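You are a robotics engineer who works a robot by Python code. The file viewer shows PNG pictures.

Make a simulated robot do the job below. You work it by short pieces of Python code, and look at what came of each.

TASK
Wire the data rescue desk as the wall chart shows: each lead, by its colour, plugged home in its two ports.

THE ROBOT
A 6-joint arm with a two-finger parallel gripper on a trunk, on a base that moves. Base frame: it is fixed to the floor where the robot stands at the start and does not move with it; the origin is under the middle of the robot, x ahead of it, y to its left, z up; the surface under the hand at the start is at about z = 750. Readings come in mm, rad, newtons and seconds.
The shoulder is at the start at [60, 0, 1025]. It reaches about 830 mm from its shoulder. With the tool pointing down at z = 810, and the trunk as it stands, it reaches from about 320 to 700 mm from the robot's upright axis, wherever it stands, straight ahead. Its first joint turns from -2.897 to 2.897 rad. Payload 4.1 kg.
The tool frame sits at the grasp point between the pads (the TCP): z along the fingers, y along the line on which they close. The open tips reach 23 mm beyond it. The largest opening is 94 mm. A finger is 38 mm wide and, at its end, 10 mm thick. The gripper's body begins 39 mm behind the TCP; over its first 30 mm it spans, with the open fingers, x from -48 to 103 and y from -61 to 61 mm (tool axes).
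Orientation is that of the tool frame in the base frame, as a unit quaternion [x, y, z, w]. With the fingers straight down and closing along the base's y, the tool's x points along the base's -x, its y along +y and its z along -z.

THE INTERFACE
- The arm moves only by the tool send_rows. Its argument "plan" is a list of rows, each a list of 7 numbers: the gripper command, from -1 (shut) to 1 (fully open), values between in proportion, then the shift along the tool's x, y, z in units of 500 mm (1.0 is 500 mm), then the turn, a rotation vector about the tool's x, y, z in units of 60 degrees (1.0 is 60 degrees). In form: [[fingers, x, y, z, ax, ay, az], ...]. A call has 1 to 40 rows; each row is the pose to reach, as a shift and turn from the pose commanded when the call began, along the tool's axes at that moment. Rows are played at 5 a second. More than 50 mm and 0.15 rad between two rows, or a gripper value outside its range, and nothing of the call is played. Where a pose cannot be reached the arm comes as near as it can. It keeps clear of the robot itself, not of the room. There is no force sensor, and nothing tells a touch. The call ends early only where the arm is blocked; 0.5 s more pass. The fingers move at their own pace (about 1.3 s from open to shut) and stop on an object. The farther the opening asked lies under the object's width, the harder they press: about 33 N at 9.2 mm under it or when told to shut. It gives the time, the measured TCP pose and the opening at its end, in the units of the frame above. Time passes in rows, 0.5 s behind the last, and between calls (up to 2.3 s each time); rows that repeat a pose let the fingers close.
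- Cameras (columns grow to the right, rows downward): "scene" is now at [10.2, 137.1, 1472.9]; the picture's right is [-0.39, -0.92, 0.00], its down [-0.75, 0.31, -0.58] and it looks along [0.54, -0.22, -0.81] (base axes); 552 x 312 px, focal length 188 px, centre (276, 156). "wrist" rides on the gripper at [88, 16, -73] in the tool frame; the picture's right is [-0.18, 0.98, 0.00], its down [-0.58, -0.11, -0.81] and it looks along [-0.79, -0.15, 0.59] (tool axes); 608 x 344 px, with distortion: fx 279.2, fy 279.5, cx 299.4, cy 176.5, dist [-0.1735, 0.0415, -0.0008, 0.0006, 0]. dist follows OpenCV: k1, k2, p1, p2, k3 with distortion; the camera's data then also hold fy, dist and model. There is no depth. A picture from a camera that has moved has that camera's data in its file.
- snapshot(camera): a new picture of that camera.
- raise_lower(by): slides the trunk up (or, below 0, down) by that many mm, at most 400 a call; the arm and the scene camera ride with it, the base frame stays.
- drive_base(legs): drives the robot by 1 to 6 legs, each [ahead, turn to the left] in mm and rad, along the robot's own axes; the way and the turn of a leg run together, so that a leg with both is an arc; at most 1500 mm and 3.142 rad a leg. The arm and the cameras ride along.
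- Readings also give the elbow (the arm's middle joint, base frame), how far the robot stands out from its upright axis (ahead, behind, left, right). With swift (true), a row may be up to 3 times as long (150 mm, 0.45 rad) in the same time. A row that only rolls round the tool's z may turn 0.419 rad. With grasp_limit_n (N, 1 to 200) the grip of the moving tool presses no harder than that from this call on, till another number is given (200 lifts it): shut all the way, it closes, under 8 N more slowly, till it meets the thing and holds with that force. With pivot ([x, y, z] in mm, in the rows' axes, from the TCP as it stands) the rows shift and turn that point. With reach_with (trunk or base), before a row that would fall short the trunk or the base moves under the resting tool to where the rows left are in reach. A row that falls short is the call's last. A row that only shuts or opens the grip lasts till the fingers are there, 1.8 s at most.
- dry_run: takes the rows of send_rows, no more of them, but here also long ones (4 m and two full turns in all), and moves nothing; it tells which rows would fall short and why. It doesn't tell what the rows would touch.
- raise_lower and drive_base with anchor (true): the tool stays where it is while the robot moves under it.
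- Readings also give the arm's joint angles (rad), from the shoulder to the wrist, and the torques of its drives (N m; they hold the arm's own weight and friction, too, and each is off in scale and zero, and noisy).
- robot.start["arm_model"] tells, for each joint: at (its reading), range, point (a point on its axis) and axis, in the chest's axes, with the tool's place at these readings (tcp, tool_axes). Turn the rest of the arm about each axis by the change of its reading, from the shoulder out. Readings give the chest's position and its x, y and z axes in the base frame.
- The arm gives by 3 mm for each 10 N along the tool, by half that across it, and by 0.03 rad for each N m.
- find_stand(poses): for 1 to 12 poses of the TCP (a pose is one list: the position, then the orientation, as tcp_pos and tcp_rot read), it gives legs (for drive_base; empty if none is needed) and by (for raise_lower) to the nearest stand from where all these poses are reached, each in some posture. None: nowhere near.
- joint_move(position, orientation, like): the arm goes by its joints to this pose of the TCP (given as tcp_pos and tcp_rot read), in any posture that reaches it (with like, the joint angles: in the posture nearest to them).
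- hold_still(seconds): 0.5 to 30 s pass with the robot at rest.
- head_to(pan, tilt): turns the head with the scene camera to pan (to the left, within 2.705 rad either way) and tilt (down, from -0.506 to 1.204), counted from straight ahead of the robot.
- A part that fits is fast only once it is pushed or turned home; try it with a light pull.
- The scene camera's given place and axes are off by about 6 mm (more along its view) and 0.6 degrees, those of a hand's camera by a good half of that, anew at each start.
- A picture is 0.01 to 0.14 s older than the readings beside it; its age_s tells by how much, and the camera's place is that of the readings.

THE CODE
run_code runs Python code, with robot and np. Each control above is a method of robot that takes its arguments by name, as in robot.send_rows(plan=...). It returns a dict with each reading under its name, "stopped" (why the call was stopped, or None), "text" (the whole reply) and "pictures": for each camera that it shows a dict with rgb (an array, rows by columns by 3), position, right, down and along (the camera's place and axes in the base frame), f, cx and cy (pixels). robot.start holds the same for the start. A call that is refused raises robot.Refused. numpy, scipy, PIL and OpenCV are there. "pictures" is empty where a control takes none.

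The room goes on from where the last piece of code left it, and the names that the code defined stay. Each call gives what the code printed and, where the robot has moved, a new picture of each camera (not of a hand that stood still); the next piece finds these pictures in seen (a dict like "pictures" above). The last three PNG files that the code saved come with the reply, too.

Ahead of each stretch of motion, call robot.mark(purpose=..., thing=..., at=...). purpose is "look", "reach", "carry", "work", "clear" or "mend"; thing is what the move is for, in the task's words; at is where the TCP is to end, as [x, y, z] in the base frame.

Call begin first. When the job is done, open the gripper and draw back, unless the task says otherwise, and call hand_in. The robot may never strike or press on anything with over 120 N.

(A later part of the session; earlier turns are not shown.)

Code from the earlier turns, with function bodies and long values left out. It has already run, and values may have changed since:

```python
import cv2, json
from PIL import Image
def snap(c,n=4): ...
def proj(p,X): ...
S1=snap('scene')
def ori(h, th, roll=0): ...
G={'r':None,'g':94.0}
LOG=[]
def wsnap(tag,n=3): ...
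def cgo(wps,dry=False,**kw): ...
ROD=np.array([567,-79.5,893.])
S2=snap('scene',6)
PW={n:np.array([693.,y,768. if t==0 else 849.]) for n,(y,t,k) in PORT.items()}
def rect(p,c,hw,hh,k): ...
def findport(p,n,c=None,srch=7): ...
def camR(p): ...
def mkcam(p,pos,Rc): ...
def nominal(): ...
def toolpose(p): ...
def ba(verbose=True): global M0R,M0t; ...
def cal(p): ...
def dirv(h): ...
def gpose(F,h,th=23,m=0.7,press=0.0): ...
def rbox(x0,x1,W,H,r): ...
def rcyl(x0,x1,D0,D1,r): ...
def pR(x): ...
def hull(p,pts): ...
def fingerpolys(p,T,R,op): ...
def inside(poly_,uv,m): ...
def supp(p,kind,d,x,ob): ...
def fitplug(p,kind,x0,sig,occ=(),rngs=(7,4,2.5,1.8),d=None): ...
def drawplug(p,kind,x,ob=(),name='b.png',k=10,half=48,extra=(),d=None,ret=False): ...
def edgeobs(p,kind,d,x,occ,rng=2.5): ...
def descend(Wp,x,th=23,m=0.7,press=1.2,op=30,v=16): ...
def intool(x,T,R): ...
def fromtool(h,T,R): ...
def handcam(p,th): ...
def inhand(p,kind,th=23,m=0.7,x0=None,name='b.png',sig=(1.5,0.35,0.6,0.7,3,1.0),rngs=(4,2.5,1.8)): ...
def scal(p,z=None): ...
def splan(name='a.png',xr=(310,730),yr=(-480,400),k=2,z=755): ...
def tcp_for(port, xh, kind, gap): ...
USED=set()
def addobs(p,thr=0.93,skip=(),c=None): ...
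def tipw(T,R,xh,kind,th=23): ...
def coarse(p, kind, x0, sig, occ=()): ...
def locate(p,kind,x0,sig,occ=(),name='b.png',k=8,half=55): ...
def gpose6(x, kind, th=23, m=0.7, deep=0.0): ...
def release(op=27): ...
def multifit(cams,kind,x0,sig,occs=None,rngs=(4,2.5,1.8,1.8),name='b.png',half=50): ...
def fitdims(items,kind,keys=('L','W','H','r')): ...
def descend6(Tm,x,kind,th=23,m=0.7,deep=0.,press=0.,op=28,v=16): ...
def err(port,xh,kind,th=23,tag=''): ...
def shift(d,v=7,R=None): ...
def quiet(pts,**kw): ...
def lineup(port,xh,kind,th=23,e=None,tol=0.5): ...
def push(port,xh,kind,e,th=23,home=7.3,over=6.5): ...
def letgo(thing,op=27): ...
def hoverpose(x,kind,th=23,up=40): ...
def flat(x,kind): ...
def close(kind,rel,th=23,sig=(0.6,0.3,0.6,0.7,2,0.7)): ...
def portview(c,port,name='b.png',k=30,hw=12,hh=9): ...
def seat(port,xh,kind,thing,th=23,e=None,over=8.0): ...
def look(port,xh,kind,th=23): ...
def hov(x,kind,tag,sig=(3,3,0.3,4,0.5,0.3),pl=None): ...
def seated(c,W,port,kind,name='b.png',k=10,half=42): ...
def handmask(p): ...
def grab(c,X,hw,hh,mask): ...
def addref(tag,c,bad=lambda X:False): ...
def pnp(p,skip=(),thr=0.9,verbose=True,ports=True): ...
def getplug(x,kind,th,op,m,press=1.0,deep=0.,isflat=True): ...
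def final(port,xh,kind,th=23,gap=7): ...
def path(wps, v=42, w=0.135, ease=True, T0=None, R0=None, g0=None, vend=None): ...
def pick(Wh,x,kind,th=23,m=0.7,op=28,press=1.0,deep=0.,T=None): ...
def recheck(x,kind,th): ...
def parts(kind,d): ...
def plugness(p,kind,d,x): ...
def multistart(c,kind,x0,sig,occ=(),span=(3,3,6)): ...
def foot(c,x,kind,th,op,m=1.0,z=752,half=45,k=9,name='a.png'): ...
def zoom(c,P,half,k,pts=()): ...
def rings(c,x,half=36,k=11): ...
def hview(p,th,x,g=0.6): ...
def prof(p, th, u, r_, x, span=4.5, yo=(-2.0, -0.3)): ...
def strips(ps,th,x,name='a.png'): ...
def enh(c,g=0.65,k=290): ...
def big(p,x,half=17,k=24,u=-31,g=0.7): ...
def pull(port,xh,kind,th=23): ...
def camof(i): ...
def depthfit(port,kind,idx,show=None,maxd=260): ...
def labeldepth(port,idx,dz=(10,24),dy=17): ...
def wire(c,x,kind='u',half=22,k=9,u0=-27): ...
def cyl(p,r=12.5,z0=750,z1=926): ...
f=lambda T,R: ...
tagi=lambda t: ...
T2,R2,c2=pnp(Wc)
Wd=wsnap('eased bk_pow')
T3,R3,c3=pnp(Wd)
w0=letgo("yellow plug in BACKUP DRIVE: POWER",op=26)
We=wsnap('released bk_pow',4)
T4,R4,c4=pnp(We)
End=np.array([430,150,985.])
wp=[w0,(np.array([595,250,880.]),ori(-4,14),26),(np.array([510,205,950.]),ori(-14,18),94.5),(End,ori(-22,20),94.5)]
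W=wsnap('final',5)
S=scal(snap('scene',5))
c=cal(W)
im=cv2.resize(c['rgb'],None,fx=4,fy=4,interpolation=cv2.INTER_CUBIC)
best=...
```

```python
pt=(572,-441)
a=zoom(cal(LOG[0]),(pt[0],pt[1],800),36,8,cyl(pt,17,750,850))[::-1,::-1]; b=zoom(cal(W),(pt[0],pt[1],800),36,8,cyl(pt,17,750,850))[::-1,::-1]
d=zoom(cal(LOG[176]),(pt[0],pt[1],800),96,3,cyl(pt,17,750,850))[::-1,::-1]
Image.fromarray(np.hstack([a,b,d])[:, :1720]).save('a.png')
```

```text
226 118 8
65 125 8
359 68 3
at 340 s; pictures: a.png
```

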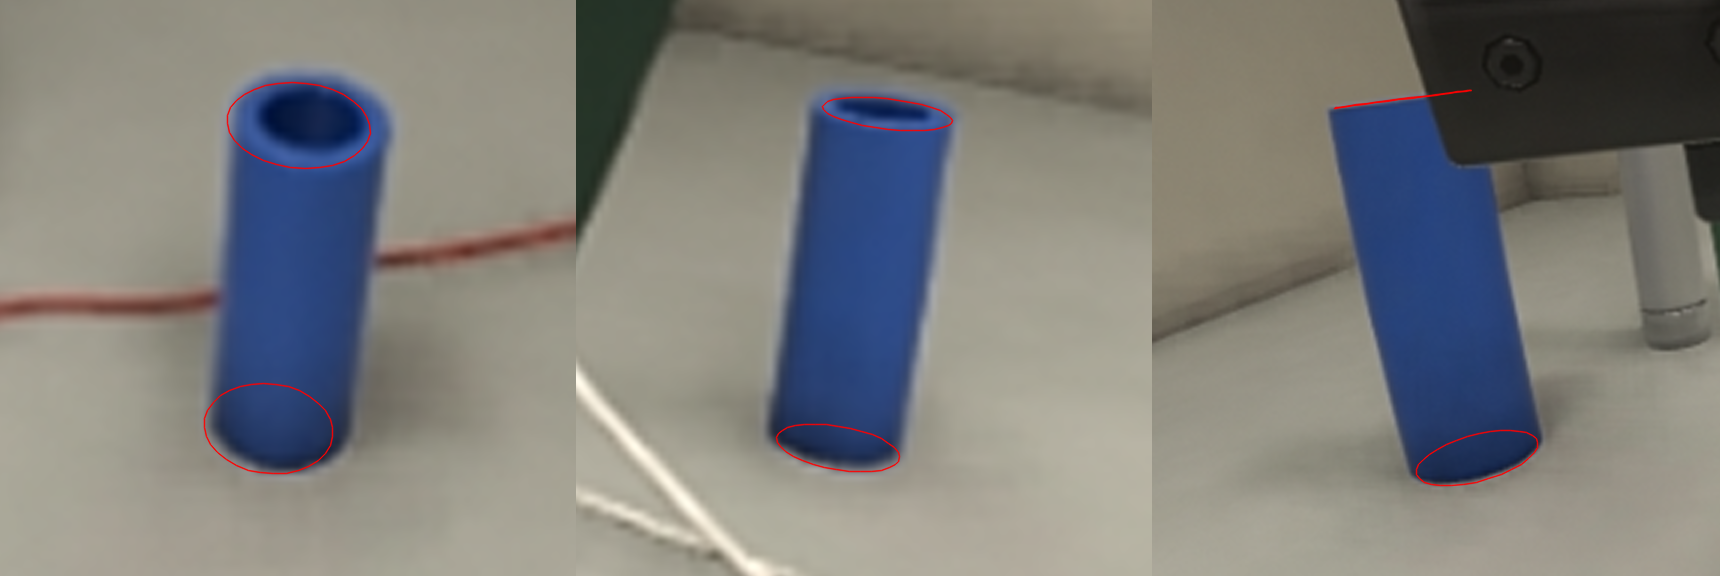

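Request:
hand_in()

```text
Handed in.
```

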